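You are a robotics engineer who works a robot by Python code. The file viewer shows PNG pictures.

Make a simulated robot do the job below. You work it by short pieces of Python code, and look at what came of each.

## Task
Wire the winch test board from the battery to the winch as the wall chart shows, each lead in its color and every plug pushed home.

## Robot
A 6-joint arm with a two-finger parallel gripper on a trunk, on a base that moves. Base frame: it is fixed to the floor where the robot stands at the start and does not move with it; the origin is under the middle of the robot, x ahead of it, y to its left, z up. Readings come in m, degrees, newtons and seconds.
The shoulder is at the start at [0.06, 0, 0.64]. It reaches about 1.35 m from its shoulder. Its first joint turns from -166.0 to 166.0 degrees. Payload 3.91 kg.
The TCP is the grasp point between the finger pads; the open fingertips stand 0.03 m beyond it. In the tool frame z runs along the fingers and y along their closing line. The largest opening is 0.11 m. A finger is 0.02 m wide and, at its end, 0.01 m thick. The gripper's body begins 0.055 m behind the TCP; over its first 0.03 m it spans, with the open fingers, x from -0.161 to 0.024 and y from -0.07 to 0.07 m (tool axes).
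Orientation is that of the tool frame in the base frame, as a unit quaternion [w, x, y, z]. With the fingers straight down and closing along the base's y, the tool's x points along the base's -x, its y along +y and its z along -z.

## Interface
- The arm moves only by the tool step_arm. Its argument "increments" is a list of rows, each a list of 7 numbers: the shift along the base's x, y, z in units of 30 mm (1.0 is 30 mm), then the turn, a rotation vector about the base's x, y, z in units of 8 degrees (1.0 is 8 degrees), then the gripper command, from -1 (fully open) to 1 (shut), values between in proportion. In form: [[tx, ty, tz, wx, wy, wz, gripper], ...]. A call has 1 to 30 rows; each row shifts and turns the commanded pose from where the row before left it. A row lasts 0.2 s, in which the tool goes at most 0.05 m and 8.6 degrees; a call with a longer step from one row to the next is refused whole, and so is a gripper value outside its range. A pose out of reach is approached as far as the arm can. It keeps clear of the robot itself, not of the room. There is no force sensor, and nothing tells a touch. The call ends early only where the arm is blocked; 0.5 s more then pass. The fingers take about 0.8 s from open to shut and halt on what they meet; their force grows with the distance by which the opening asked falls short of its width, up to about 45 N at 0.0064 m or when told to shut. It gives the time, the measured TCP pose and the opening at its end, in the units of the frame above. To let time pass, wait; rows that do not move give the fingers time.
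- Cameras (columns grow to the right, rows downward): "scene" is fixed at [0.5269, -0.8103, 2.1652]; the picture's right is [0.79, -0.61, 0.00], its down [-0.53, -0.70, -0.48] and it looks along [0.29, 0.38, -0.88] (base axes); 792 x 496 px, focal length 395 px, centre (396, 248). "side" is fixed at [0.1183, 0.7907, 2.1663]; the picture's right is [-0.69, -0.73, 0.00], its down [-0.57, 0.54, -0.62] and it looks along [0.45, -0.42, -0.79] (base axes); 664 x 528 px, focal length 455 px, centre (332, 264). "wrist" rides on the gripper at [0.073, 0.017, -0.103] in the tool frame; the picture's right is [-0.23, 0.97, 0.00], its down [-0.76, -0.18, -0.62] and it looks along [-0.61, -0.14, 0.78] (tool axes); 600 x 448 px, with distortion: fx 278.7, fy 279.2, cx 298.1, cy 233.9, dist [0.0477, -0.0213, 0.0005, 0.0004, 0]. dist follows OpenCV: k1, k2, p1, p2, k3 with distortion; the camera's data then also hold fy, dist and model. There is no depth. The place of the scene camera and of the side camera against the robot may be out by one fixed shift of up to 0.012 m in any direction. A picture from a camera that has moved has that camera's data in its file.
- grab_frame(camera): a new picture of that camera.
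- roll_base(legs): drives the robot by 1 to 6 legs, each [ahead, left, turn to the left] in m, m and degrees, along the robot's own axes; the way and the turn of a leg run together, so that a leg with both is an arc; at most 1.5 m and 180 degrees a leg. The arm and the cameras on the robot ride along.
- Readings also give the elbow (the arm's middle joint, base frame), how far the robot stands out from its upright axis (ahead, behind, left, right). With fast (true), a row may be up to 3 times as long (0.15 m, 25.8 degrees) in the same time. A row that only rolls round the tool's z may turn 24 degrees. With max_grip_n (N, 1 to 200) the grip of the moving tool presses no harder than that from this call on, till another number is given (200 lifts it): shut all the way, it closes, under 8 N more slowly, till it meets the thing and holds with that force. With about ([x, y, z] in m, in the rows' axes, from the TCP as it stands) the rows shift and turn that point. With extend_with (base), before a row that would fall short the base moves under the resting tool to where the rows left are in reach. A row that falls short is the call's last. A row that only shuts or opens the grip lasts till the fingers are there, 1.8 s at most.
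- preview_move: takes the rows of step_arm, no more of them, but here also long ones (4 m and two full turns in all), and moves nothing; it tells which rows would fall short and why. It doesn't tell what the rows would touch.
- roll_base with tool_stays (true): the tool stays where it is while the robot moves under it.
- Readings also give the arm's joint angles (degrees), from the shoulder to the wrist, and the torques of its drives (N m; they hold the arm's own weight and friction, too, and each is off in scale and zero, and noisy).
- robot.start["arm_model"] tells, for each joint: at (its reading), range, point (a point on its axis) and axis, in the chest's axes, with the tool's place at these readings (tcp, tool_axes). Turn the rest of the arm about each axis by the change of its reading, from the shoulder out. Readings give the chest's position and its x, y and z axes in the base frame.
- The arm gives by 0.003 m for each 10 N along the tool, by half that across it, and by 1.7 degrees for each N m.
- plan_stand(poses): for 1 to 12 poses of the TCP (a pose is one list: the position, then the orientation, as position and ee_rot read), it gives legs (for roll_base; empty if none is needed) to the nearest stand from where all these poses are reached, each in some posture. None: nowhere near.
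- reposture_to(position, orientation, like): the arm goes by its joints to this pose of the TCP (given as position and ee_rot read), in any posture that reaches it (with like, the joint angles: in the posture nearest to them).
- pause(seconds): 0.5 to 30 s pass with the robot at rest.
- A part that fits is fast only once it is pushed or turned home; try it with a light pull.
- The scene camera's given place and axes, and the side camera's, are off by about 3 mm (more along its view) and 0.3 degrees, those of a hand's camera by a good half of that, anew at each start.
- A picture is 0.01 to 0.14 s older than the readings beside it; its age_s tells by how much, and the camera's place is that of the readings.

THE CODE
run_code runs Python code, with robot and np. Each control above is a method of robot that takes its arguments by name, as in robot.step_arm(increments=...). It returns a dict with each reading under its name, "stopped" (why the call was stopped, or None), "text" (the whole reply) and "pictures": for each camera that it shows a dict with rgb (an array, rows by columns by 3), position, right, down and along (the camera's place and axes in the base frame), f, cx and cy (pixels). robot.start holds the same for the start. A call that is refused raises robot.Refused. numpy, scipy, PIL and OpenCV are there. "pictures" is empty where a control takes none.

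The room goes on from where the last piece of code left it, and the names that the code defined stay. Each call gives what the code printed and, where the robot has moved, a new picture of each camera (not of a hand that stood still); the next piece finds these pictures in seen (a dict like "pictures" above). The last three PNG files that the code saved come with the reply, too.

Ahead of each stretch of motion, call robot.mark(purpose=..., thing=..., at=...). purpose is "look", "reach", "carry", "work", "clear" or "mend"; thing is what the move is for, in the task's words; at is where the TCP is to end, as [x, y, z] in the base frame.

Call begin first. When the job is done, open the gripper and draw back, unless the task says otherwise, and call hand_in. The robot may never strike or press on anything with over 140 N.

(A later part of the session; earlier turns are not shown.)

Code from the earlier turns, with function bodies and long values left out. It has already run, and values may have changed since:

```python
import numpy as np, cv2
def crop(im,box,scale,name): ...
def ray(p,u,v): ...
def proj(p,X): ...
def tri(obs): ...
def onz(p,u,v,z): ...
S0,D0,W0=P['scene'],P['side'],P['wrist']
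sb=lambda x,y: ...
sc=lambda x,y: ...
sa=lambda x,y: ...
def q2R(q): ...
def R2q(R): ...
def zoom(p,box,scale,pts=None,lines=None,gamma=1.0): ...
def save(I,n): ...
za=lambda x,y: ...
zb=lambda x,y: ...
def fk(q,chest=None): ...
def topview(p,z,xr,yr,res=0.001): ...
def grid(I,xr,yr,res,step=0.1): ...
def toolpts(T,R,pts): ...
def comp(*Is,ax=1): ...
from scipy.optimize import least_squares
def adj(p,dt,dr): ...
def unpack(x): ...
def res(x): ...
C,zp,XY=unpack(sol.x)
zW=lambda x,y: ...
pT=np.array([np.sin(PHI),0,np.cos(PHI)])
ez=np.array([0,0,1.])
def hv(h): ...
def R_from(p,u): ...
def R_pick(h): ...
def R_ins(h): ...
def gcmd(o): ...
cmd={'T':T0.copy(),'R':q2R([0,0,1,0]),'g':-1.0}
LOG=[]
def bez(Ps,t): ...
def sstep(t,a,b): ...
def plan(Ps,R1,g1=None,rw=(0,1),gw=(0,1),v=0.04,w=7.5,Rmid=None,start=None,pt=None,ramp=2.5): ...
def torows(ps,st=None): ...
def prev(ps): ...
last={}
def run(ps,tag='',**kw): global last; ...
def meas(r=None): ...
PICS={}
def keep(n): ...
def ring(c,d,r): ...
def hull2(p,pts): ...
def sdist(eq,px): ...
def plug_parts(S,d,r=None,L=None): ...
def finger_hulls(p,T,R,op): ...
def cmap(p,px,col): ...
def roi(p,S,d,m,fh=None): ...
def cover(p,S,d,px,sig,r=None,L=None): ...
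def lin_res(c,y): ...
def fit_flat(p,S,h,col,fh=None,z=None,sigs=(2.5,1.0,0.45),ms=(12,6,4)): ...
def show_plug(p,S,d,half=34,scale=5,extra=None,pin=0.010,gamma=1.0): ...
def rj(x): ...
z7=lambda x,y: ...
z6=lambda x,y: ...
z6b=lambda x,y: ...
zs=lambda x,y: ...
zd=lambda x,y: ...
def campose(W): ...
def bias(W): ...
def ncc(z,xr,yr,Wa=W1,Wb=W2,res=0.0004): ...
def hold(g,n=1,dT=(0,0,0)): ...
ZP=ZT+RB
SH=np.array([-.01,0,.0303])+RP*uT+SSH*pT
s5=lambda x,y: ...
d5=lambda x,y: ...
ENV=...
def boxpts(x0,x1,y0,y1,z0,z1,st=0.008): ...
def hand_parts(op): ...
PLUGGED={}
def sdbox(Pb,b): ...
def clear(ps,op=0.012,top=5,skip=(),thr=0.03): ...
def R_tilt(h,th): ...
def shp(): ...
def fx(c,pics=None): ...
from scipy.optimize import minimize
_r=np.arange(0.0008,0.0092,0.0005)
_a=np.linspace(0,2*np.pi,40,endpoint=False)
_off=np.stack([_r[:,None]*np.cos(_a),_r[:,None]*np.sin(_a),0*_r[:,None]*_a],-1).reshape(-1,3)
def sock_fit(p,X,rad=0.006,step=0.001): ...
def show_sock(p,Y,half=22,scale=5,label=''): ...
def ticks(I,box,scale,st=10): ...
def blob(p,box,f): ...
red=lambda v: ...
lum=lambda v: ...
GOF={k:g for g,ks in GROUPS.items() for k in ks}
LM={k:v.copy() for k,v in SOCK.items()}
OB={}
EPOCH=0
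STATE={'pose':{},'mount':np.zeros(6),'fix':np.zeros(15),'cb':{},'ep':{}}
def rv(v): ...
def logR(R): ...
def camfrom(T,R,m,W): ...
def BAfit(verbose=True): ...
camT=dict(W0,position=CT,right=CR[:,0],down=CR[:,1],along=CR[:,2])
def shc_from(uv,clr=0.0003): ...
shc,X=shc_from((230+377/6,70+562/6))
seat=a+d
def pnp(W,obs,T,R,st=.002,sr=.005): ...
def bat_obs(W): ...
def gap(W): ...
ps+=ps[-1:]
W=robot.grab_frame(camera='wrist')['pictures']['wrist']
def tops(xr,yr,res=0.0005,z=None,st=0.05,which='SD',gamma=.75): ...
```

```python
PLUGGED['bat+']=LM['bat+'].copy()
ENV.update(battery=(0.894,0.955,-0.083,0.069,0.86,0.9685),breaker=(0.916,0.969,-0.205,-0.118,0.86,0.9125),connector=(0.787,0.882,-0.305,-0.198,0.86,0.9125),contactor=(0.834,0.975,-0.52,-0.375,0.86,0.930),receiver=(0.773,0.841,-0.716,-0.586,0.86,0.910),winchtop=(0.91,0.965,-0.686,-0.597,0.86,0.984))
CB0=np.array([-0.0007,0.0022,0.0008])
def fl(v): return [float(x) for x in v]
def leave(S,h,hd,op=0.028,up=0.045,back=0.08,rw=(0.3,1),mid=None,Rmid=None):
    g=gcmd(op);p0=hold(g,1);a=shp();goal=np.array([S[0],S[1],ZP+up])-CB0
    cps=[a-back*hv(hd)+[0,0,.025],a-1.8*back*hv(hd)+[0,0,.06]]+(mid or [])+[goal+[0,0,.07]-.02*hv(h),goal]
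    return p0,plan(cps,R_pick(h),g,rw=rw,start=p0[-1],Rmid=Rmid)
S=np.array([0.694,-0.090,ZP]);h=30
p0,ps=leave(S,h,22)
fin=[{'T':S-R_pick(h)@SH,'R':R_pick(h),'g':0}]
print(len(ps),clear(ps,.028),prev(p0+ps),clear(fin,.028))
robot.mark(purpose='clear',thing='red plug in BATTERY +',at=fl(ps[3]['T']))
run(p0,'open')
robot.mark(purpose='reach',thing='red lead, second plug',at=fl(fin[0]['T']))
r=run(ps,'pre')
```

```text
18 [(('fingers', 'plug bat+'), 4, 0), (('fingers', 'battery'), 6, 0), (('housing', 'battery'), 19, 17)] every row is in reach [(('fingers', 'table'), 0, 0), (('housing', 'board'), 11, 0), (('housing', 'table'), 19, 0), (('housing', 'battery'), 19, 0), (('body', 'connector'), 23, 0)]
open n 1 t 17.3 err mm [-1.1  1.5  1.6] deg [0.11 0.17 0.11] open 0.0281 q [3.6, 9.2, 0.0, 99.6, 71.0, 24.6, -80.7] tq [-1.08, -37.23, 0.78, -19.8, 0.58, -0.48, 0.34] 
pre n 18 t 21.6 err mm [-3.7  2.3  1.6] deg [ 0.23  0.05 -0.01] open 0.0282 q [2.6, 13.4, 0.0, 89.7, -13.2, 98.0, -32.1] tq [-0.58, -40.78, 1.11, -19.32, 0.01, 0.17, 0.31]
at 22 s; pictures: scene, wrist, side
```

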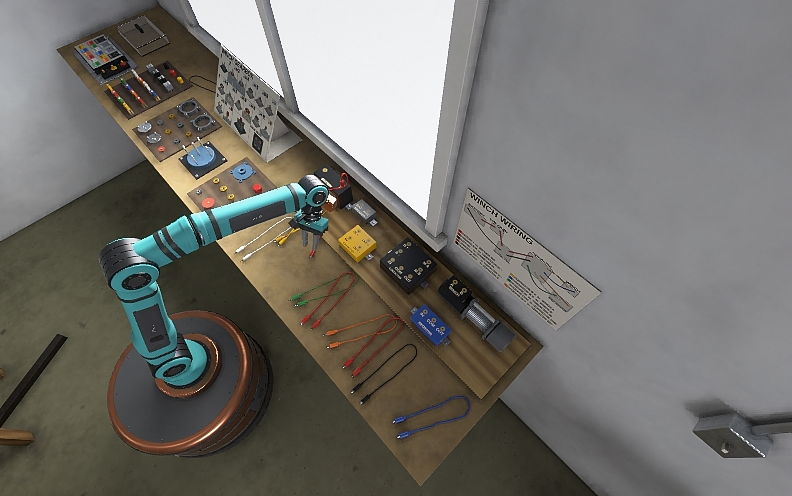

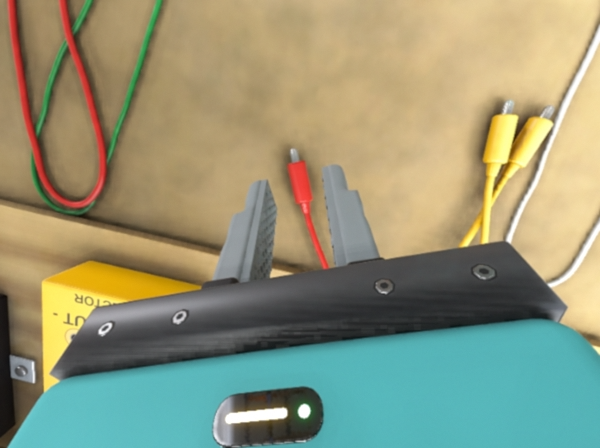

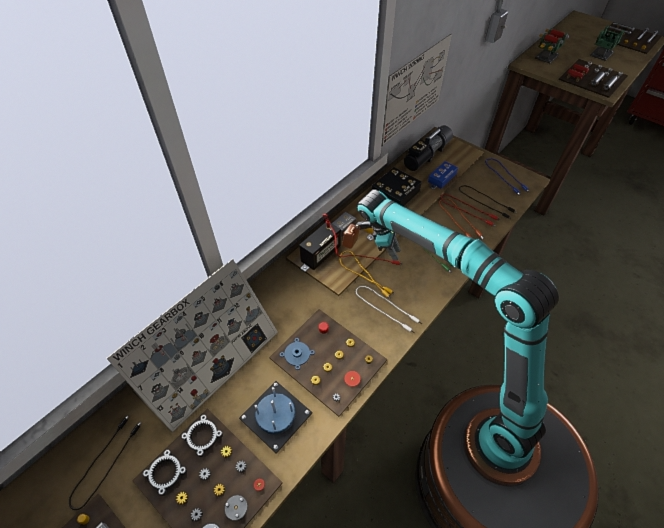

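```python
def wcam(W):
    Tc,Rc=campose(W);Tr,Rr=meas();R=rv(logR(Rr@Rc.T)/2)@Rc;T=(Tc+Tr)/2
    return camfrom(T,R,STATE['mount'],W),T,R
def locate(S,h,col,W=None,ms=(12,6,4)):
    W=W or seen['wrist'];cam,T,R=wcam(W);fh=finger_hulls(W,*campose(W),last['opening'])
    S2,h2,e=fit_flat(cam,S,h,col,fh,z=S[2] if len(S)>2 else None,ms=ms);return S2,h2,e,cam,T,R
def inhand(W,col):
    """shoulder position along the plug axis (s) and sideways (y), in the tool frame"""
    cam=camfrom(np.zeros(3),np.eye(3),STATE['mount'],W);fh=finger_hulls(camT,np.zeros(3),np.eye(3),last['opening'])
    yT=np.array([0,1.,0]);x=np.array([0,0.4])
    for sig,m in((1.5,9),(.5,5)):
        S=SH+x[0]*1e-3*pT+x[1]*1e-3*yT;px=roi(cam,S,-pT,m,fh);c=proj(cam,S)[0];px=px[np.linalg.norm(px-c,axis=1)<19]
        y=cmap(cam,px,col);so=least_squares(lambda x:lin_res(cover(cam,SH+x[0]*1e-3*pT+x[1]*1e-3*yT,-pT,px,sig),y),x,loss='soft_l1',f_scale=.5);x=so.x
    return SH+x[0]*1e-3*pT+x[1]*1e-3*yT,x,cam
def pick(S,h,col,over=0.0025,ms=(12,6,4),fit=True,tol=(2.2,4.5),pin=.010,ds=0):
    global HAND
    if fit: S,h,e,cam,T,R=locate(S,h,col,ms=ms)
    else: e=0;cam,T,R=wcam(seen['wrist'])
    print('plug',S,round(h,1),round(e,2));I0=show_plug(cam,S,hv(h),36,4,pin=pin)
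    d=S+ds*hv(h)-(T+R@SH);goal=shp()+d;goal[2]=S[2]-over
    if e>0.62 or np.linalg.norm(d[:2])>.03: save(I0,'a.png');print('no fit');return False
    ps=plan([goal+[0,0,.025],goal+[0,0,.012],goal],R_pick(h),v=0.018,rw=(0,.5),ramp=2);print(clear(ps[-1:],last['opening'],3))
    r=run(ps,'down');W=robot.grab_frame(camera='wrist')['pictures']['wrist']
    S2,h2,e,cam,T,R=locate(S,h,col,W,ms=(8,5,4));off=(S2-(T+R@SH))*1e3;o=np.array([off@-hv(h)+ds*1e3,off@np.cross(ez,hv(h))])
    print('at bottom: along',o[0].round(1),'side',o[1].round(1),'dh',round(h2-h,1),'e',round(e,2),'corner z',(T+R@[-.01,0,.0303])[2].round(4))
    I1=show_plug(cam,S2,hv(h2),44,4,[T+R@SH],pin=pin)
    if r['stopped'] or abs(o[0])>tol[0] or abs(o[1])>tol[1] or abs(h2-h)>10: save(comp(I0,I1),'a.png');print('not closing');return False
    return close(col,[I0,I1],pin)
def close(col,Is=(),pin=.010):
    global HAND
    run(hold(1.0),'close');W=robot.grab_frame(camera='wrist')['pictures']['wrist']
    HAND,x,cam=inhand(W,col);print('in hand',x.round(2));save(comp(*Is,show_plug(cam,HAND,-pT,44,4,pin=pin,gamma=.8)),'a.png');return True
keep('pre2');PICS['pre2'].update(epoch=0,free=True)
pick(S,30,'red')
```

```text
plug [ 0.6924 -0.093   0.866 ] 30.8 0.21
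[(('fingers', 'table'), -2, 0), (('housing', 'board'), 8, 0), (('housing', 'table'), 16, 0)]
down n 5 t 22.9 err mm [-2.4  1.2  1.9] deg [ 0.21  0.08 -0.33] open 0.0282 q [2.9, 14.4, 0.0, 93.2, -13.3, 93.4, -31.7] tq [-1.27, -38.55, 0.86, -16.96, 0.2, 0.09, 0.32] 
at bottom: along 0.7 side 1.7 dh 0.2 e 0.26 corner z 0.8601
close n 1 t 23.7 err mm [-2.   1.3  1.8] deg [-0.03  0.04  0.2 ] open 0.011 q [2.7, 14.4, 0.0, 93.3, -13.6, 93.2, -32.0] tq [-2.31, -38.2, 0.97, -16.11, 0.55, 0.05, 0.27] 
in hand [ 1.05 -0.  ]
at 24 s; pictures: scene, wrist, side, a.png
```

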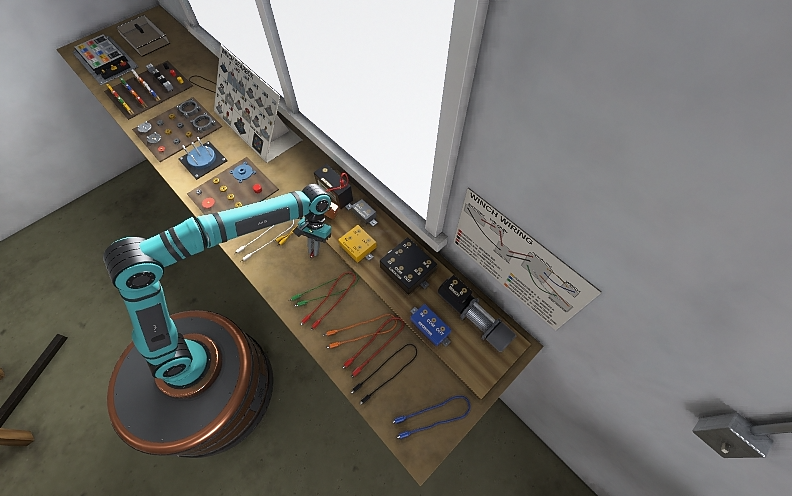

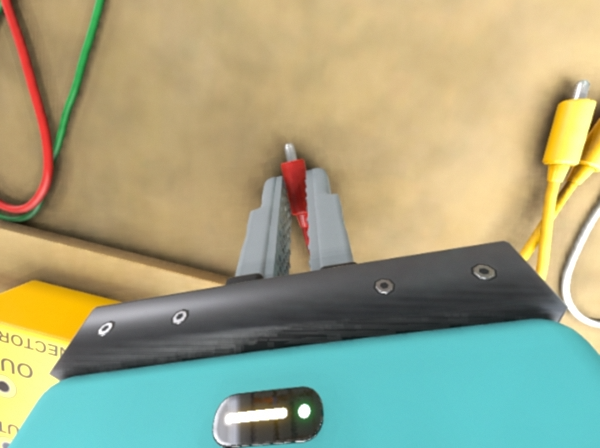

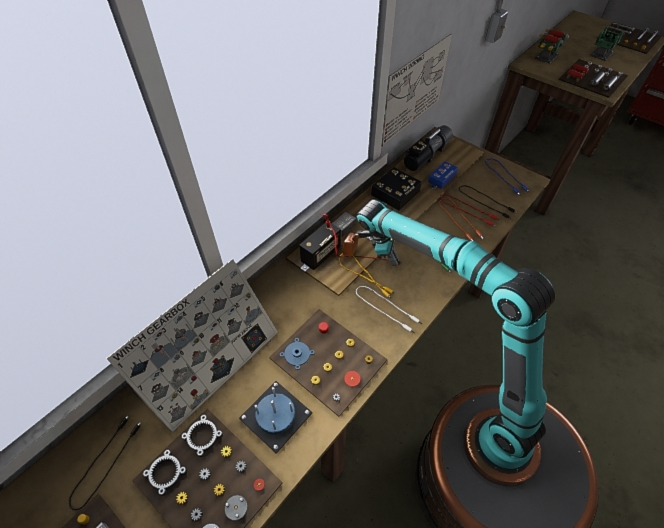

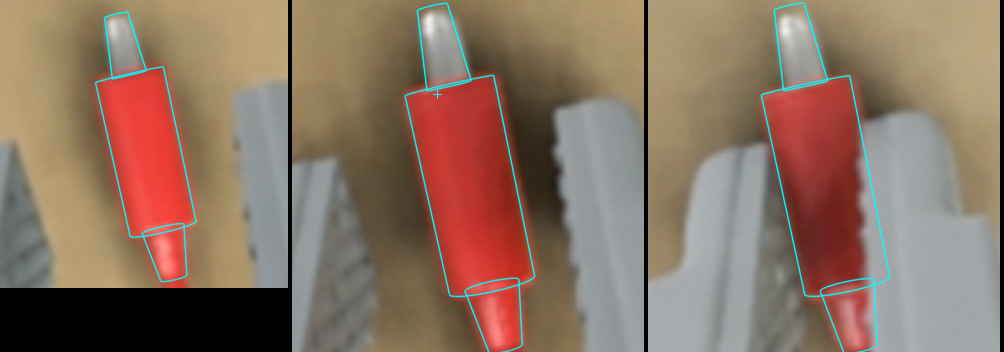

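```python
def HX(): return SH+((HAND-SH)@pT)*pT+np.array([0,0.00035,0])
def headings(k,hs,op=0.026):
    for hd in hs:
        R=R_ins(hd);p=[{'T':LM[k]-R@SH,'R':R,'g':0}];print(k,hd,[c for c in clear(p,op,4,thr=.025) if c[0][0]!='fingers' or c[0][1].startswith('plug') or c[1]<3])
headings('brk bat',[0,10,15,20,25,30,40])
headings('brk aux',[-10,0,10,20,30])
```

```text
brk bat 0 [(('body', 'battery'), 8, 0), (('camera', 'board'), 21, 0)]
brk bat 10 [(('body', 'battery'), 18, 0), (('camera', 'board'), 21, 0)]
brk bat 15 [(('camera', 'board'), 21, 0), (('body', 'battery'), 24, 0)]
brk bat 20 [(('camera', 'connector'), 14, 0), (('camera', 'board'), 21, 0)]
brk bat 25 [(('camera', 'connector'), 0, 0), (('camera', 'board'), 21, 0)]
brk bat 30 [(('camera', 'connector'), -11, 0), (('camera', 'board'), 21, 0)]
brk bat 40 [(('camera', 'connector'), -23, 0), (('camera', 'board'), 21, 0)]
brk aux -10 [(('body', 'battery'), 8, 0), (('camera', 'board'), 21, 0)]
brk aux 0 [(('camera', 'board'), 21, 0), (('body', 'battery'), 22, 0)]
brk aux 10 [(('camera', 'connector'), 4, 0), (('camera', 'board'), 21, 0)]
brk aux 20 [(('camera', 'connector'), -18, 0), (('camera', 'board'), 21, 0)]
brk aux 30 [(('camera', 'connector'), -23, 0), (('camera', 'board'), 21, 0)]
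at 24 s; pictures: none, as the robot has not moved
```

```python
def carry(k,hd,cps,rw=(0.08,0.85),up=0.024,v=.035,Rmid=None,thing=''):
    goal=LM[k]+[0,0,up]-CB0
    ps=plan(cps(shp(),goal)+[goal],R_ins(hd),rw=rw,v=v,Rmid=Rmid);c=clear(ps);pv=prev(ps);print(len(ps),c,pv)
    return ps
def snap(name,free=True):
    W=keep(name);PICS[name].update(epoch=EPOCH,free=free);cam,T,R=wcam(W)
    e=STATE['ep'].get(EPOCH,np.zeros(3));E=rv([0,0,e[2]]);c=np.array([.9,-.2,0]);T=E@(T-c)+c+[e[0],e[1],0];R=E@R
    PICS[name]['cam']=camfrom(T,R,STATE['mount'],W);PICS[name]['tool']=(T,R);return W
ps=carry('brk bat',12,lambda a,g:[a+[0,0,.10],g+[-.10,-.02,.06],g+[0,0,.05]])
if all(c[1]>=5 for c in clear(ps[1:])):
    robot.mark(purpose='carry',thing='red lead plug to BREAKER BAT',at=fl(LM['brk bat']-R_ins(12)@SH))
    run(ps,'hover2');W=snap('hover2')
    cam=PICS['hover2']['cam'];T,R=PICS['hover2']['tool']
    save(zoom(cam,(170,40,430,270),4.5,[LM['brk bat'],LM['brk aux'],LM['plus'],T+R@HX()],None,.65),'a.png')
    save(comp(zoom(fx('S'),(300,150,400,250),6.5,gamma=.7),zoom(fx('D'),(305,185,405,285),6.5,gamma=.6)),'b.png')
```

```text
18 [(('housing', 'battery'), 2, 2), (('fingers', 'table'), 4, 0), (('housing', 'board'), 15, 0), (('housing', 'plug bat+'), 17, 4), (('housing', 'table'), 23, 0)] every row is in reach
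at 24 s; pictures: scene, wrist, side
```

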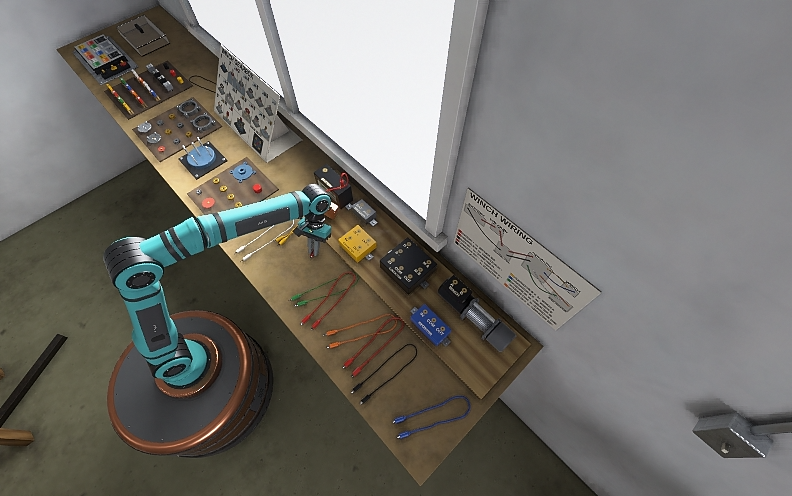

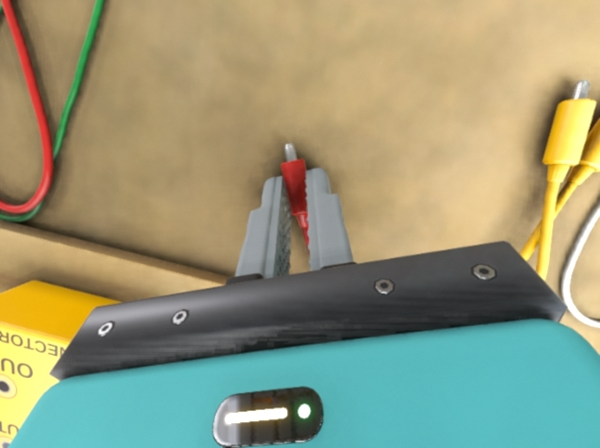

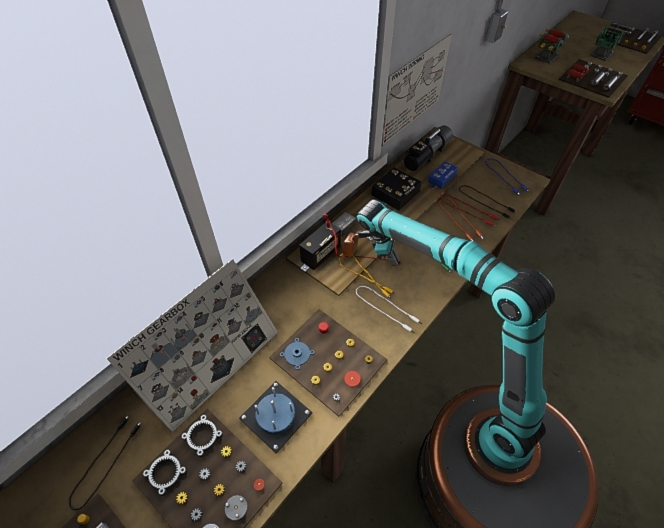

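```python
def okpath(ps,m=8,op=0.012):
    c=[x for x in clear(ps[1:],op,8) if x[1]<m and x[0]!=('fingers','table')];pv=prev(ps)
    if c or pv!='every row is in reach': print('NOT RUN',c,pv);return False
    return True
def hoverpics(name,k,others=(),box=None):
    W=snap(name);cam=PICS[name]['cam'];T,R=PICS[name]['tool']
    A=zoom(cam,box or (190,50,400,230),4,[LM[k],T+R@HX()]+[LM[o] for o in others],None,.65)
    B=[]
    for c in 'SD':
        u,v=proj(C[c],LM[k]+[-.05,0,0])[0];B.append(zoom(fx(c),(u-45,v-36,u+45,v+36),5,gamma=.65))
    save(comp(A,comp(*B,ax=0)),'a.png')
ps=carry('brk bat',12,lambda a,g:[a+[-.025,-.015,.09],a+[0,0,.12],g+[-.10,-.02,.06],g+[0,0,.05]],rw=(0.03,.8))
if okpath(ps):
    robot.mark(purpose='carry',thing='red lead plug to BREAKER BAT',at=fl(LM['brk bat']-R_ins(12)@SH))
    run(ps,'hover2');hoverpics('hover2','brk bat',['brk aux'])
```

```text
18 [(('fingers', 'table'), 4, 0), (('housing', 'board'), 15, 0), (('housing', 'battery'), 22, 0), (('housing', 'table'), 23, 0), (('body', 'connector'), 26, 0)] every row is in reach
hover2 n 18 t 27.8 err mm [-2.6  1.6 -1. ] deg [-0.17  0.03  0.01] open 0.0109 q [7.2, 11.8, 0.0, 99.8, 75.9, 17.8, -83.7] tq [-0.71, -39.93, 0.96, -20.52, 0.58, -0.2, 0.34]
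at 28 s; pictures: scene, wrist, side, a.png
```

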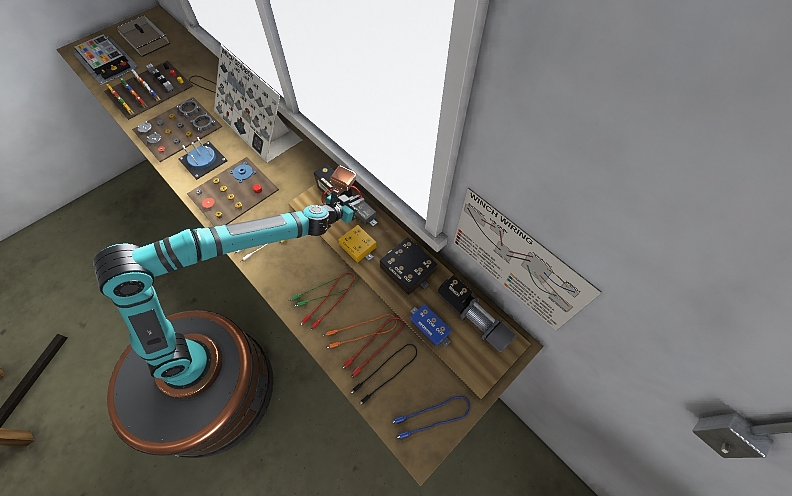

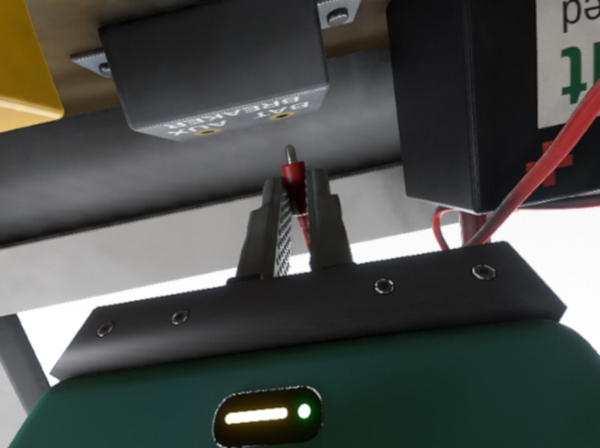

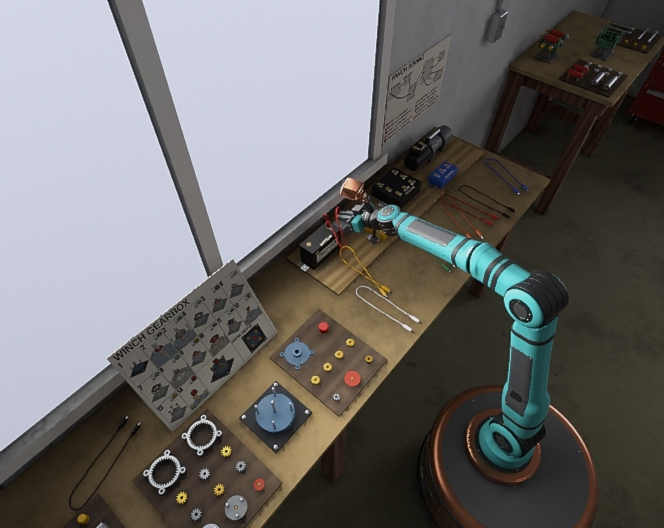

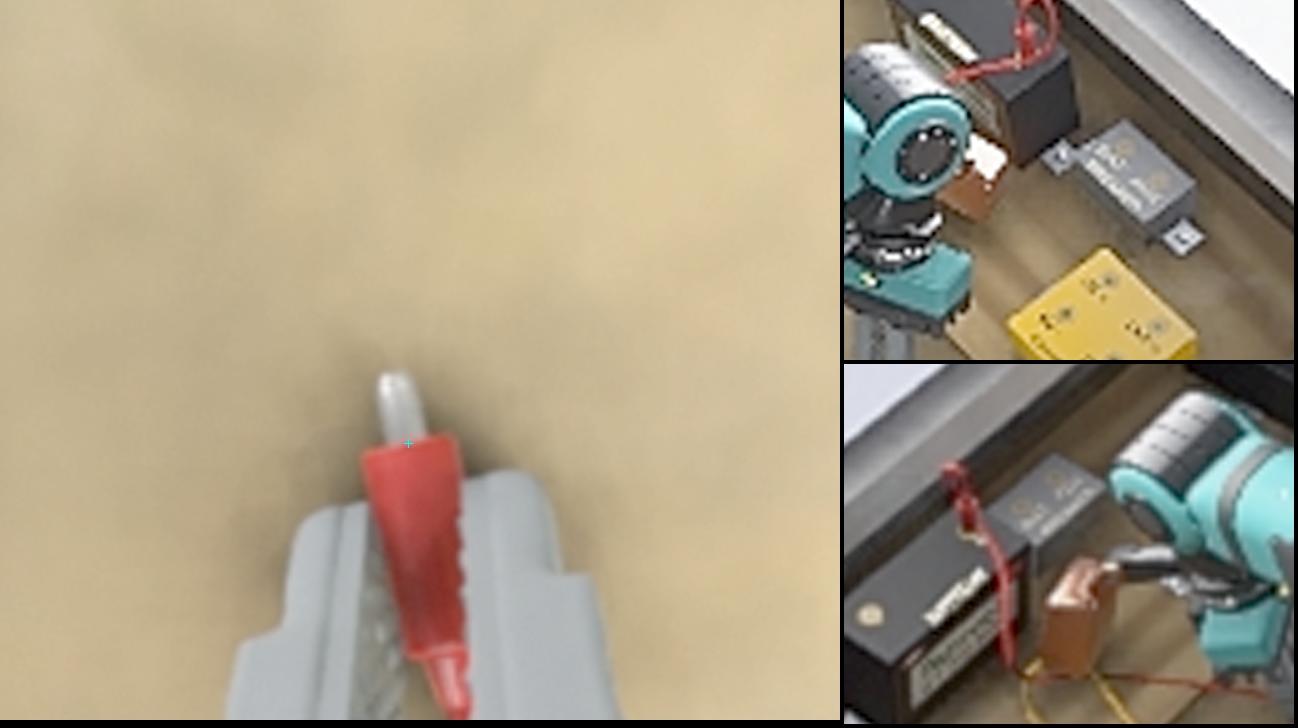

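```python
cur={}
def fresh(which=('wrist','scene','side')):
    for c in which: cur[c]=robot.grab_frame(camera=c)['pictures'][c]
def keep(n):
    fresh();PICS[n]={c:dict(cur[c]) for c in cur};PICS[n]['r']=last;PICS[n]['cmd']=dict(cmd);return cur['wrist']
def fx(c,pics=None):
    pics=pics or cur;return dict(C[c],rgb=pics['scene' if c=='S' else 'side']['rgb'])
def sock_px(p,X,rad=6,step=1.0):
    im=p['rgb'].astype(np.float32);base=proj(p,X+_off).astype(np.float32).reshape(len(_r),len(_a),2)
    def cost(d):
        v=cv2.remap(im,base[...,0]+np.float32(d[0]),base[...,1]+np.float32(d[1]),cv2.INTER_CUBIC,borderMode=cv2.BORDER_REPLICATE)
        med=np.median(v,axis=1,keepdims=True);e=np.linalg.norm(v-med,axis=2)
        tot=np.linalg.norm(v-np.median(v.reshape(-1,3),axis=0),axis=2)
        return (np.log1p(e/10).mean()+.03)/(np.log1p(tot/10).mean()+.03)
    g=np.arange(-rad,rad+1e-9,step);best=min(((cost((a,b)),a,b) for a in g for b in g))
    so=minimize(cost,best[1:],method='Nelder-Mead',options={'xatol':.02,'fatol':1e-4,'initial_simplex':np.array(best[1:])+np.array([[0,0],[.6,0],[0,.6]])})
    return proj(p,X)[0]+so.x,so.fun,so.x
def tile(p,X,uv,label,half=20,scale=4.5):
    I=zoom(p,(uv[0]-half,uv[1]-half,uv[0]+half,uv[1]+half),scale,None,None,.7);c=proj(p,X)[0]
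    for q in proj(p,np.r_[ring(X,ez,.007),[X]]): cv2.circle(I,tuple(((q-c+half)*scale).round().astype(int).tolist()),1,(0,255,255),-1)
    cv2.putText(I,label,(3,14),0,.5,(255,0,255),1);return I
def invis(cam,X,op=0.012):
    if (X-cam['position'])@cam['along']<0.03: return False
    d=X-cam['position']
    if d@cam['along']/np.linalg.norm(d)<.55: return False
    u,v=proj(cam,X)[0]
    if not(6<u<594 and 4<v<440): return False
    if 60<u<570 and v>305-(u-90)*0.155-6: return False
    if v>330: return False
    for e in finger_hulls(camT,np.zeros(3),np.eye(3),op):
        if sdist(e,np.array([[u,v]]))[0]<5: return False
    return True
def detect(name,ks=None,thr=0.62,rad=6,skip=()):
    cam=PICS[name]['cam'];tl=[]
    for k in ks or GOF:
        if k in PLUGGED or k in skip or not invis(cam,LM[k],PICS[name]['r']['opening']) or cam['position'][2]<LM[k][2]+.008: continue
        uv,c,dd=sock_px(cam,LM[k],rad);ok=c<thr
        if ok: OB[(name,k)]=(uv,.2 if c<.45 else .35)
        tl.append(tile(cam,LM[k],uv,'%s %.2f%s'%(k,c,'' if ok else ' X')))
    return comp(*[comp(*tl[i:i+7]) for i in range(0,len(tl),7)],ax=0) if tl else np.zeros((4,4,3),np.uint8)
def shc_hand():
    cam=camfrom(np.zeros(3),np.eye(3),STATE['mount'],W0);return np.c_[cam['right'],cam['down'],cam['along']].T@(HX()-cam['position'])
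def hoverpics(name,k,box=None,ks=None,skip=()):
    global OFFS
    W=snap(name);Tl=detect(name,ks,skip=skip);OFFS=BAfit() if any(n==name for n,_ in OB) else None
    cam=PICS[name]['cam'];T,R=PICS[name]['tool']
    A=zoom(cam,box or (200,70,390,220),4,[LM[k],T+R@HX()],None,.6)
    B=[]
    for c in 'SD':
        u,v=proj(C[c],LM[k]+[-.05,0,0])[0];B.append(zoom(fx(c),(u-50,v-30,u+50,v+30),5,gamma=.65))
    save(comp(comp(A,comp(*B,ax=0)),Tl,ax=0),'a.png')
    if OFFS: d,sg=OFFS(name,k,shc_hand());print('offset',(d*1e3).round(1),'+-',(sg*1e3).round(1))
del PICS['pre2']
hoverpics('hover2','brk bat')
```

```text
BA rms 1.37 mount [-0.1  0.  -1.5 -3.1 -1.3 -0.1] cb [-1.1  2.   0.7] ep [-0.  0. -0.] bad [(('hover2', 'brk aux'), [-10.4, -8.7]), (('hover2', 'brk bat'), [7.7, 6.9])]
offset [  1.6   0.9 -21.2] +- [1.  0.3 0.3]
at 28 s; pictures: a.png
```

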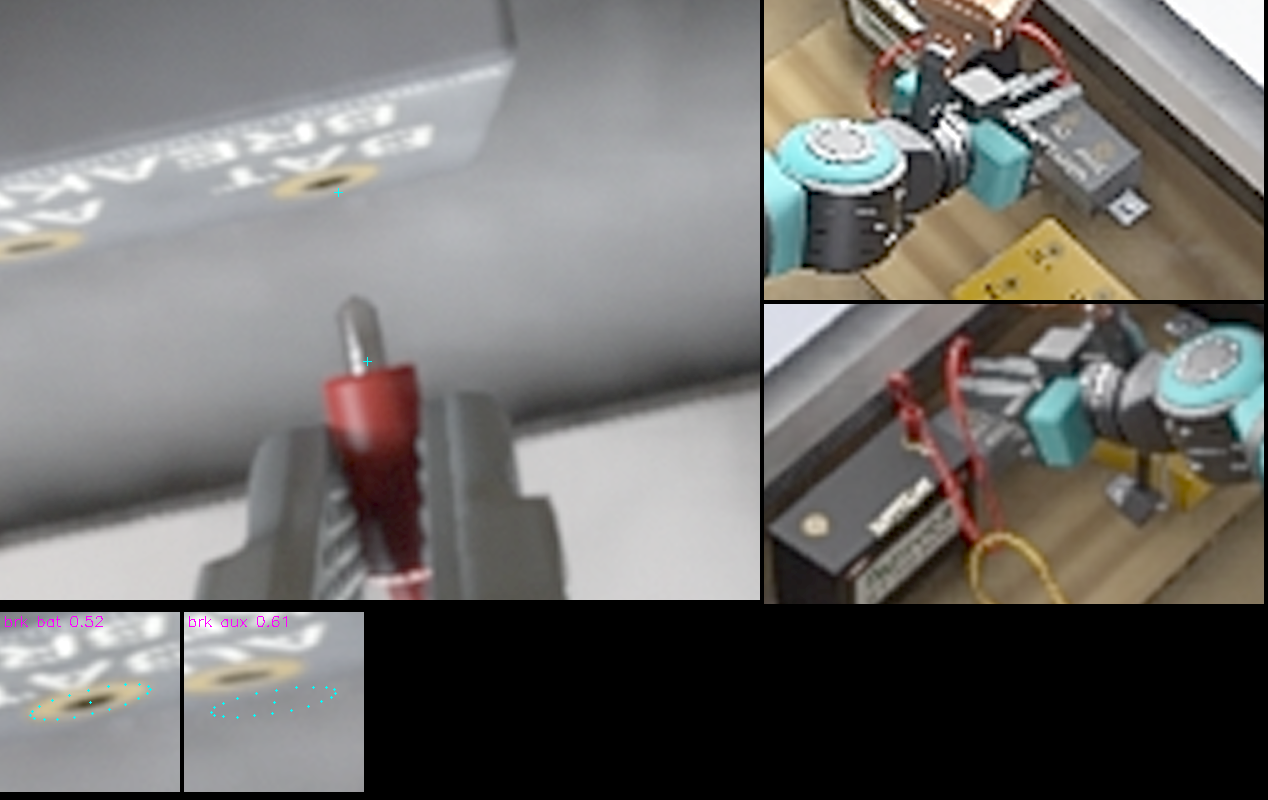

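```python
Wc=seen['wrist'];
def handview(W,g=.6): return zoom(dict(camT,rgb=W['rgb']),(268,132,322,240),7,None,None,g)
print(list(PICS))
prevW=[l for l in LOG if l['tag']=='close'][-1]
save(comp(handview(PICS['view1']['wrist']),handview(PICS['hover1']['wrist']),handview(Wc),handview(Wc,.35)),'a.png')
```

```text
['pre1', 'down1', 'view1', 'hover1', 'half1', 'hover2']
at 28 s; pictures: a.png
```

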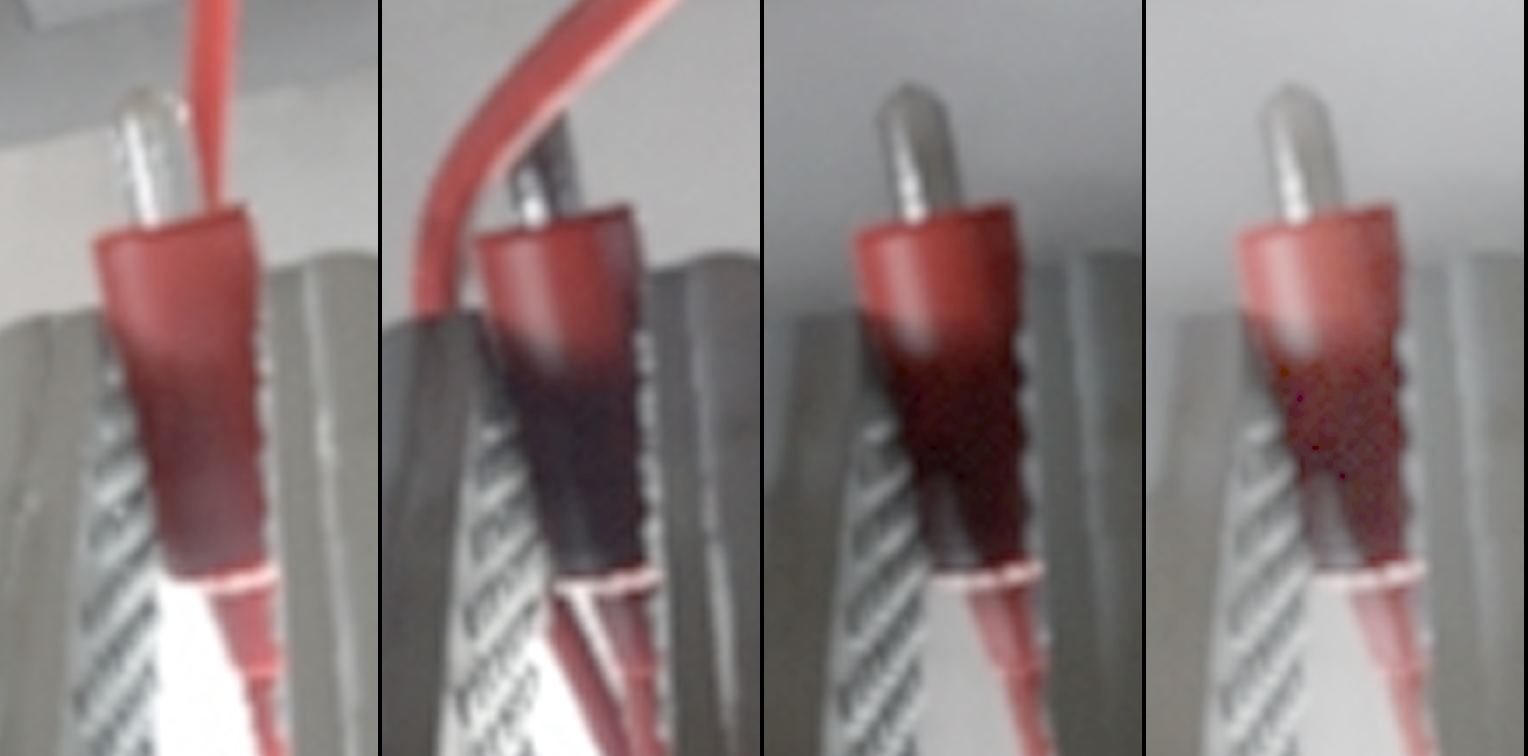

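```python
def HX(): return SH+((HAND-SH)@pT-0.0012)*pT+np.array([0,0.00035,0])
def sock_px(p,X,rad=6,step=1.0):
    im=p['rgb'].astype(np.float32);base=proj(p,X+_off).astype(np.float32).reshape(len(_r),len(_a),2)
    def et(d):
        v=cv2.remap(im,base[...,0]+np.float32(d[0]),base[...,1]+np.float32(d[1]),cv2.INTER_CUBIC,borderMode=cv2.BORDER_REPLICATE)
        v=np.stack([v.mean(2)*.8,(v[...,0]-v[...,2])*1.5],-1)
        med=np.median(v,axis=1,keepdims=True);e=np.linalg.norm(v-med,axis=2)
        tot=np.linalg.norm(v-np.median(v.reshape(-1,2),axis=0),axis=2)
        return np.log1p(e/10).mean(),np.log1p(tot/10).mean()
    def cost(d): e,t=et(d);return (e+.25)/(t+.25)
    g=np.arange(-rad,rad+1e-9,step);best=min(((cost((a,b)),a,b) for a in g for b in g))
    so=minimize(cost,best[1:],method='Nelder-Mead',options={'xatol':.02,'fatol':1e-4,'initial_simplex':np.array(best[1:])+np.array([[0,0],[.6,0],[0,.6]])})
    e,t=et(so.x);return proj(p,X)[0]+so.x,(e+.1)/(t+.1),so.x
del OB[('hover2','brk aux')],OB[('hover2','brk bat')];BAfit()
hoverpics('hover2','brk bat')
```

```text
BA rms 0.56 mount [ 0.   0.1 -1.4 -1.7  0.2 -0.7] cb [-0.7  2.2  1.1] ep [-0.  0. -0.] bad []
BA rms 0.58 mount [ 0.1  0.2 -1.5 -1.   0.3 -0.5] cb [-1.1  1.9  0.6] ep [-0.  0. -0.] bad []
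offset [  1.8  -0.4 -24.2] +- [0.9 0.2 0.2]
at 28 s; pictures: a.png
```

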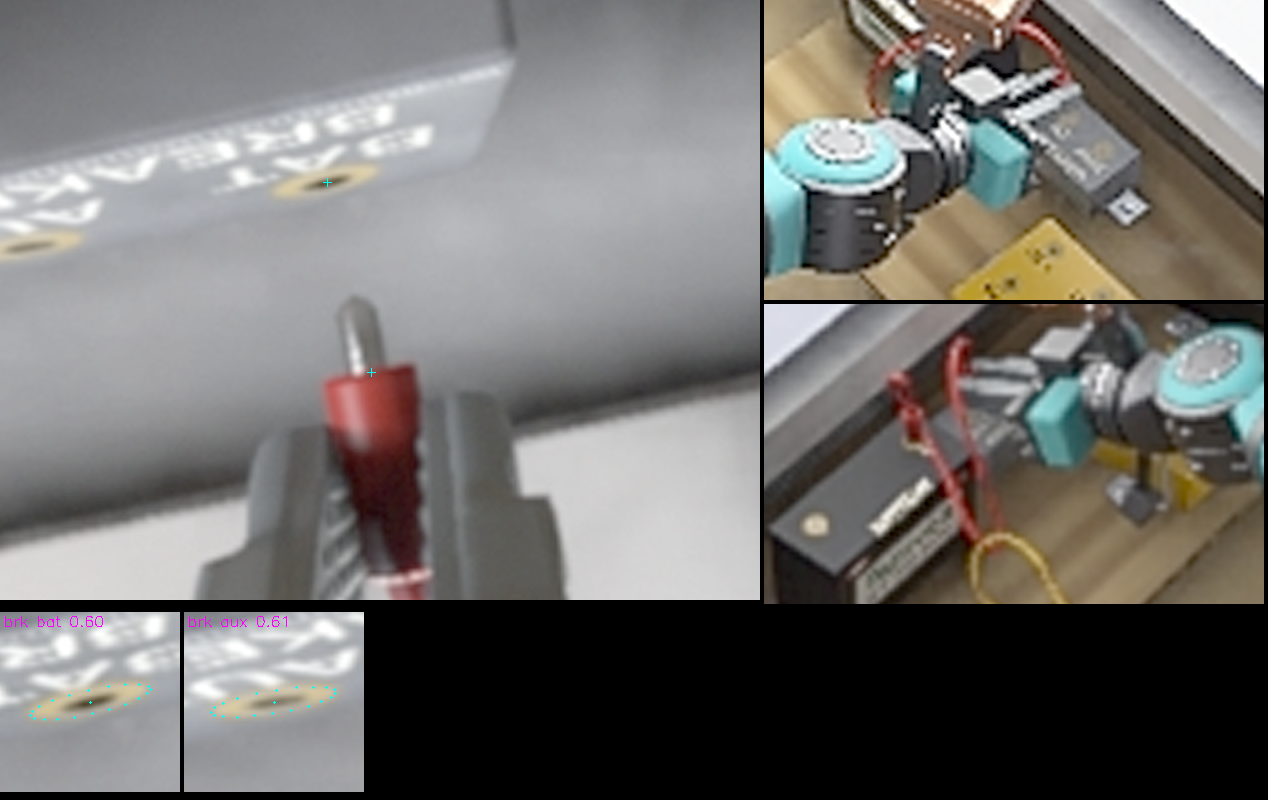

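```python
def zerr(W):
    Tc,Rc=campose(W);Tr,Rr=meas();return ((Tc+Rc@SH)+(Tr+Rr@SH))/2-shp()
def seatview(W): return zoom(dict(camT,rgb=W['rgb']),(245,130,345,200),5,None,None,.6)
def insert(k,name,thing,pin=.0098,d=None,over=.0065):
    global seat,b_free
    if d is None: d,sg=OFFS(name,k,shc_hand())
    T,R=PICS[name]['tool'];b_free=(T+R@SH-shp())[2];seat=shp()+d
    robot.mark(purpose='work',thing='push home '+thing,at=fl(cmd['T']+d))
    ps=plan([seat+[0,0,pin+.006],seat+[0,0,pin+.004],seat+[0,0,pin-.0055]],cmd['R'],v=.006,ramp=1.5)
    r=run(ps,'half');fresh(['wrist']);Wa=cur['wrist'];lag=(zerr(Wa)[2]-b_free)*1e3;print('lag',lag.round(1))
    if r['stopped'] or lag>4.0: save(seatview(Wa),'a.png');print('NOT ENTERED?');return False
    return press(k,[seatview(Wa)],over)
def press(k,Is=(),over=.0065):
    ps=plan([seat+[0,0,-over]],cmd['R'],v=.005,ramp=1);ps+=ps[-1:]
    r=run(ps,'home');fresh(['wrist']);Wb=cur['wrist'];g=(zerr(Wb)[2]-b_free-over)*1e3;print('gap',g.round(1))
    if r['stopped'] or g>2.0: save(comp(*Is,seatview(Wb)),'a.png');print('NOT HOME?');return False
    ps=plan([seat+[0,0,.0025]],cmd['R'],v=.006,ramp=1);ps+=ps[-1:]
    r=run(ps,'pull');fresh();Wc=cur['wrist'];print('gap in pull',((zerr(Wc)[2]-b_free+.0025)*1e3).round(1))
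    save(comp(*Is,seatview(Wb),seatview(Wc)),'a.png');PLUGGED[k]=LM[k].copy();return True
insert('brk bat','hover2','red plug in BREAKER BAT')
```

```text
half n 5 t 29.2 err mm [-2.3  2.6  2.8] deg [ 0.01 -0.11 -0.02] open 0.0109 q [7.2, 12.6, 0.0, 100.8, 81.9, 17.6, -89.9] tq [0.26, -36.06, 0.85, -17.31, 0.34, -0.38, 0.33] 
lag 3.5
home n 5 t 30.4 err mm [-1.8  1.8  5.6] deg [ 0.06 -0.62 -0.03] open 0.0109 q [7.2, 12.9, 0.0, 101.4, 85.9, 17.4, -94.0] tq [-1.64, -31.1, 0.78, -12.94, -0.9, -0.08, 0.85] 
gap 0.0
pull n 4 t 31.2 err mm [-0.3  1.8 -1.5] deg [-0.23  0.6   0.01] open 0.0109 q [7.2, 12.8, 0.0, 101.0, 80.9, 17.4, -89.1] tq [-2.07, -47.44, 0.98, -24.92, 1.52, -0.25, 0.13] 
gap in pull 0.7
at 31 s; pictures: scene, wrist, side, a.png
```

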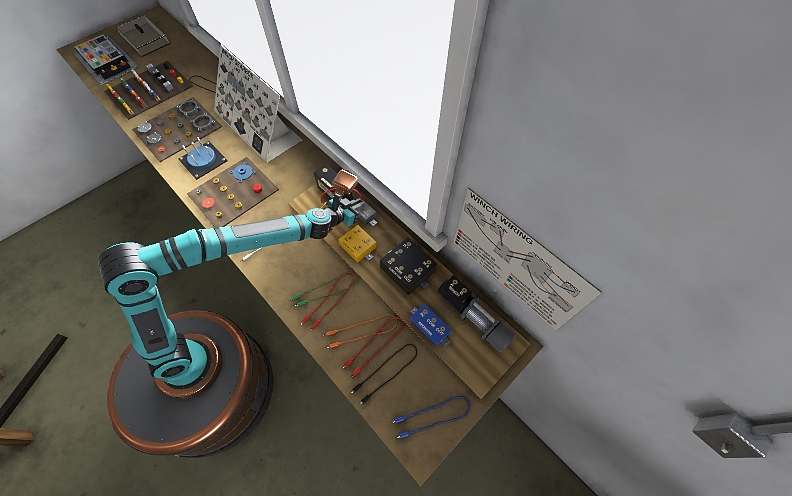

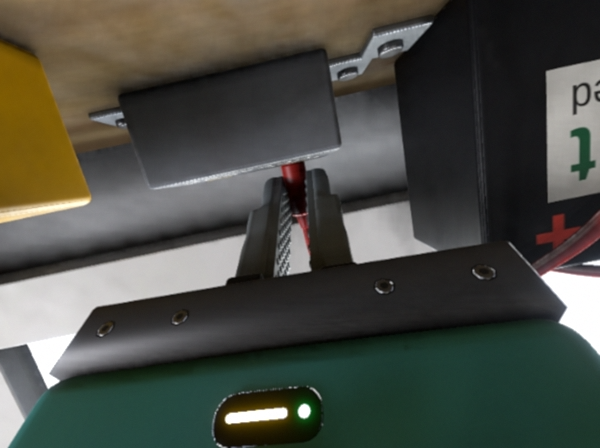

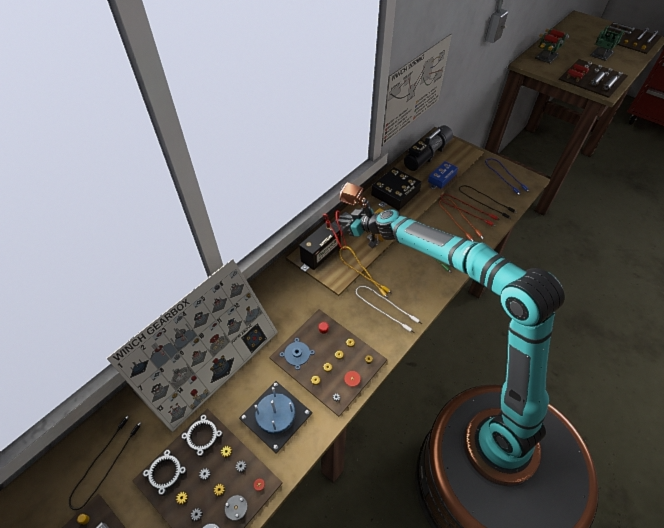

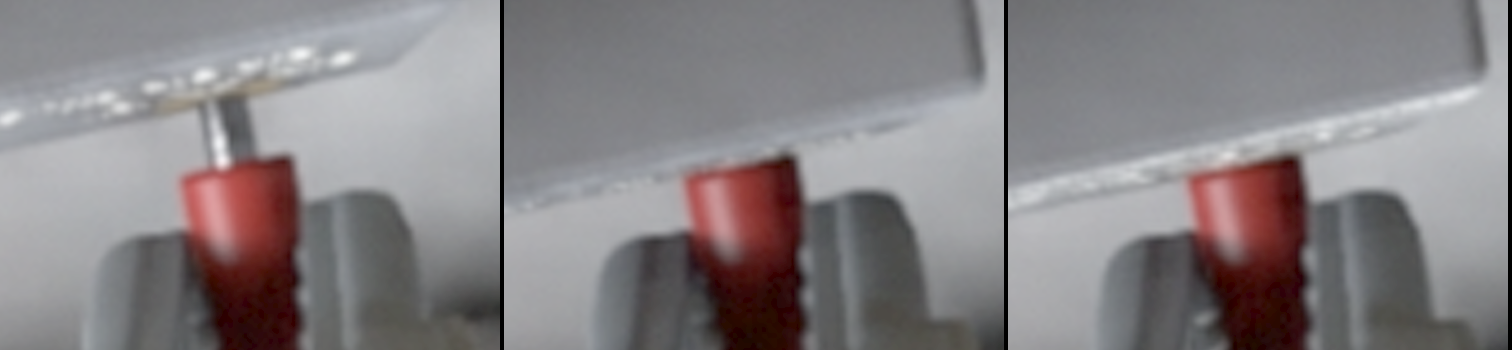

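```python
def insert(k,name,thing,pin=.0098,d=None,over=.0065):
    global seat,b_free
    if d is None: d,sg=OFFS(name,k,shc_hand())
    T,R=PICS[name]['tool'];b_free=(T+R@SH-shp())[2];seat=shp()+d
    robot.mark(purpose='work',thing='push home '+thing,at=fl(cmd['T']+d))
    ps=plan([seat+[0,0,pin+.006],seat+[0,0,pin+.003],seat+[0,0,pin-.0085]],cmd['R'],v=.006,ramp=1.5)
    r=run(ps,'half');fresh(['wrist']);Wa=cur['wrist'];lag=(zerr(Wa)[2]-b_free)*1e3;print('lag',lag.round(1))
    if r['stopped'] or lag>6.0: save(seatview(Wa),'a.png');print('NOT ENTERED?');return False
    return press(k,[seatview(Wa)],over)
def press(k,Is=(),over=.0065):
    ps=plan([seat+[0,0,-over]],cmd['R'],v=.005,ramp=1);ps+=ps[-1:]
    r=run(ps,'home');fresh(['wrist']);Wb=cur['wrist'];g=(zerr(Wb)[2]-b_free-over)*1e3;print('gap',g.round(1))
    if r['stopped'] or g>2.0: save(comp(*Is,seatview(Wb)),'a.png');print('NOT HOME?');return False
    ps=plan([seat+[0,0,.0016]],cmd['R'],v=.006,ramp=1);ps+=ps[-1:]
    r=run(ps,'pull');fresh();Wc=cur['wrist'];print('gap in pull',((zerr(Wc)[2]-b_free+.0016)*1e3).round(1))
    save(comp(*Is,seatview(Wb),seatview(Wc)),'a.png');PLUGGED[k]=LM[k].copy();return True
CB0=np.array([-0.0015,0.002,0.0006])
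def goto_next(S,h,hd,k,thing,op=0.028,**kw):
    p0,ps=leave(S,h,hd,op,**kw);fin=[{'T':S-R_pick(h)@SH,'R':R_pick(h),'g':0}]
    print(len(ps),clear(ps,op),'at grip',clear(fin,op,4))
    c=[x for x in clear(ps,op,8) if x[1]<8 and not(x[0][0]=='fingers' and x[2]<=1)]
    pv=prev(p0+ps+fin)
    if c or pv!='every row is in reach': print('NOT RUN',c,pv);return False
    robot.mark(purpose='clear',thing='plug in '+k,at=fl(ps[2]['T']));run(p0,'open')
    robot.mark(purpose='reach',thing=thing,at=fl(fin[0]['T']));run(ps,'pre');fresh();return True
S=np.array([0.5365,-0.2925,ZP]);h=11.5
if goto_next(S,h,12,'BREAKER BAT','second red lead, first plug'):
    S,h,e,cam,T,R=locate(S,h,'red',cur['wrist']);print(S,h,e)
    save(comp(show_plug(cam,S,hv(h),50,4),zoom(fx('S'),(290,150,390,250),5,gamma=.7),zoom(fx('D'),(300,190,400,290),5,gamma=.6)),'a.png')
```

```text
19 [(('fingers', 'plug brk bat'), 5, 0), (('fingers', 'breaker'), 8, 0), (('camera', 'board'), 25, 0), (('fingers', 'battery'), 26, 0), (('body', 'battery'), 27, 0)] at grip [(('fingers', 'table'), 0, 0), (('housing', 'table'), 19, 0)]
open n 1 t 31.9 err mm [-0.9  2.   0.1] deg [-0.19 -0.07 -0.15] open 0.028 q [7.2, 12.7, 0.0, 100.9, 82.5, 17.4, -90.6] tq [-0.79, -40.58, 1.44, -19.95, 0.45, -0.11, 0.41] 
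pre n 19 t 36.2 err mm [-0.1  1.   1.6] deg [ 0.05 -0.16 -0.22] open 0.028 q [24.8, 5.6, 0.0, 99.7, -14.4, 94.9, -34.7] tq [-0.88, -31.95, 1.08, -19.22, -0.05, 0.17, 0.29] 
[ 0.5375 -0.2916  0.866 ] 11.444482495537589 0.22501410604406374
at 36 s; pictures: scene, wrist, side, a.png
```

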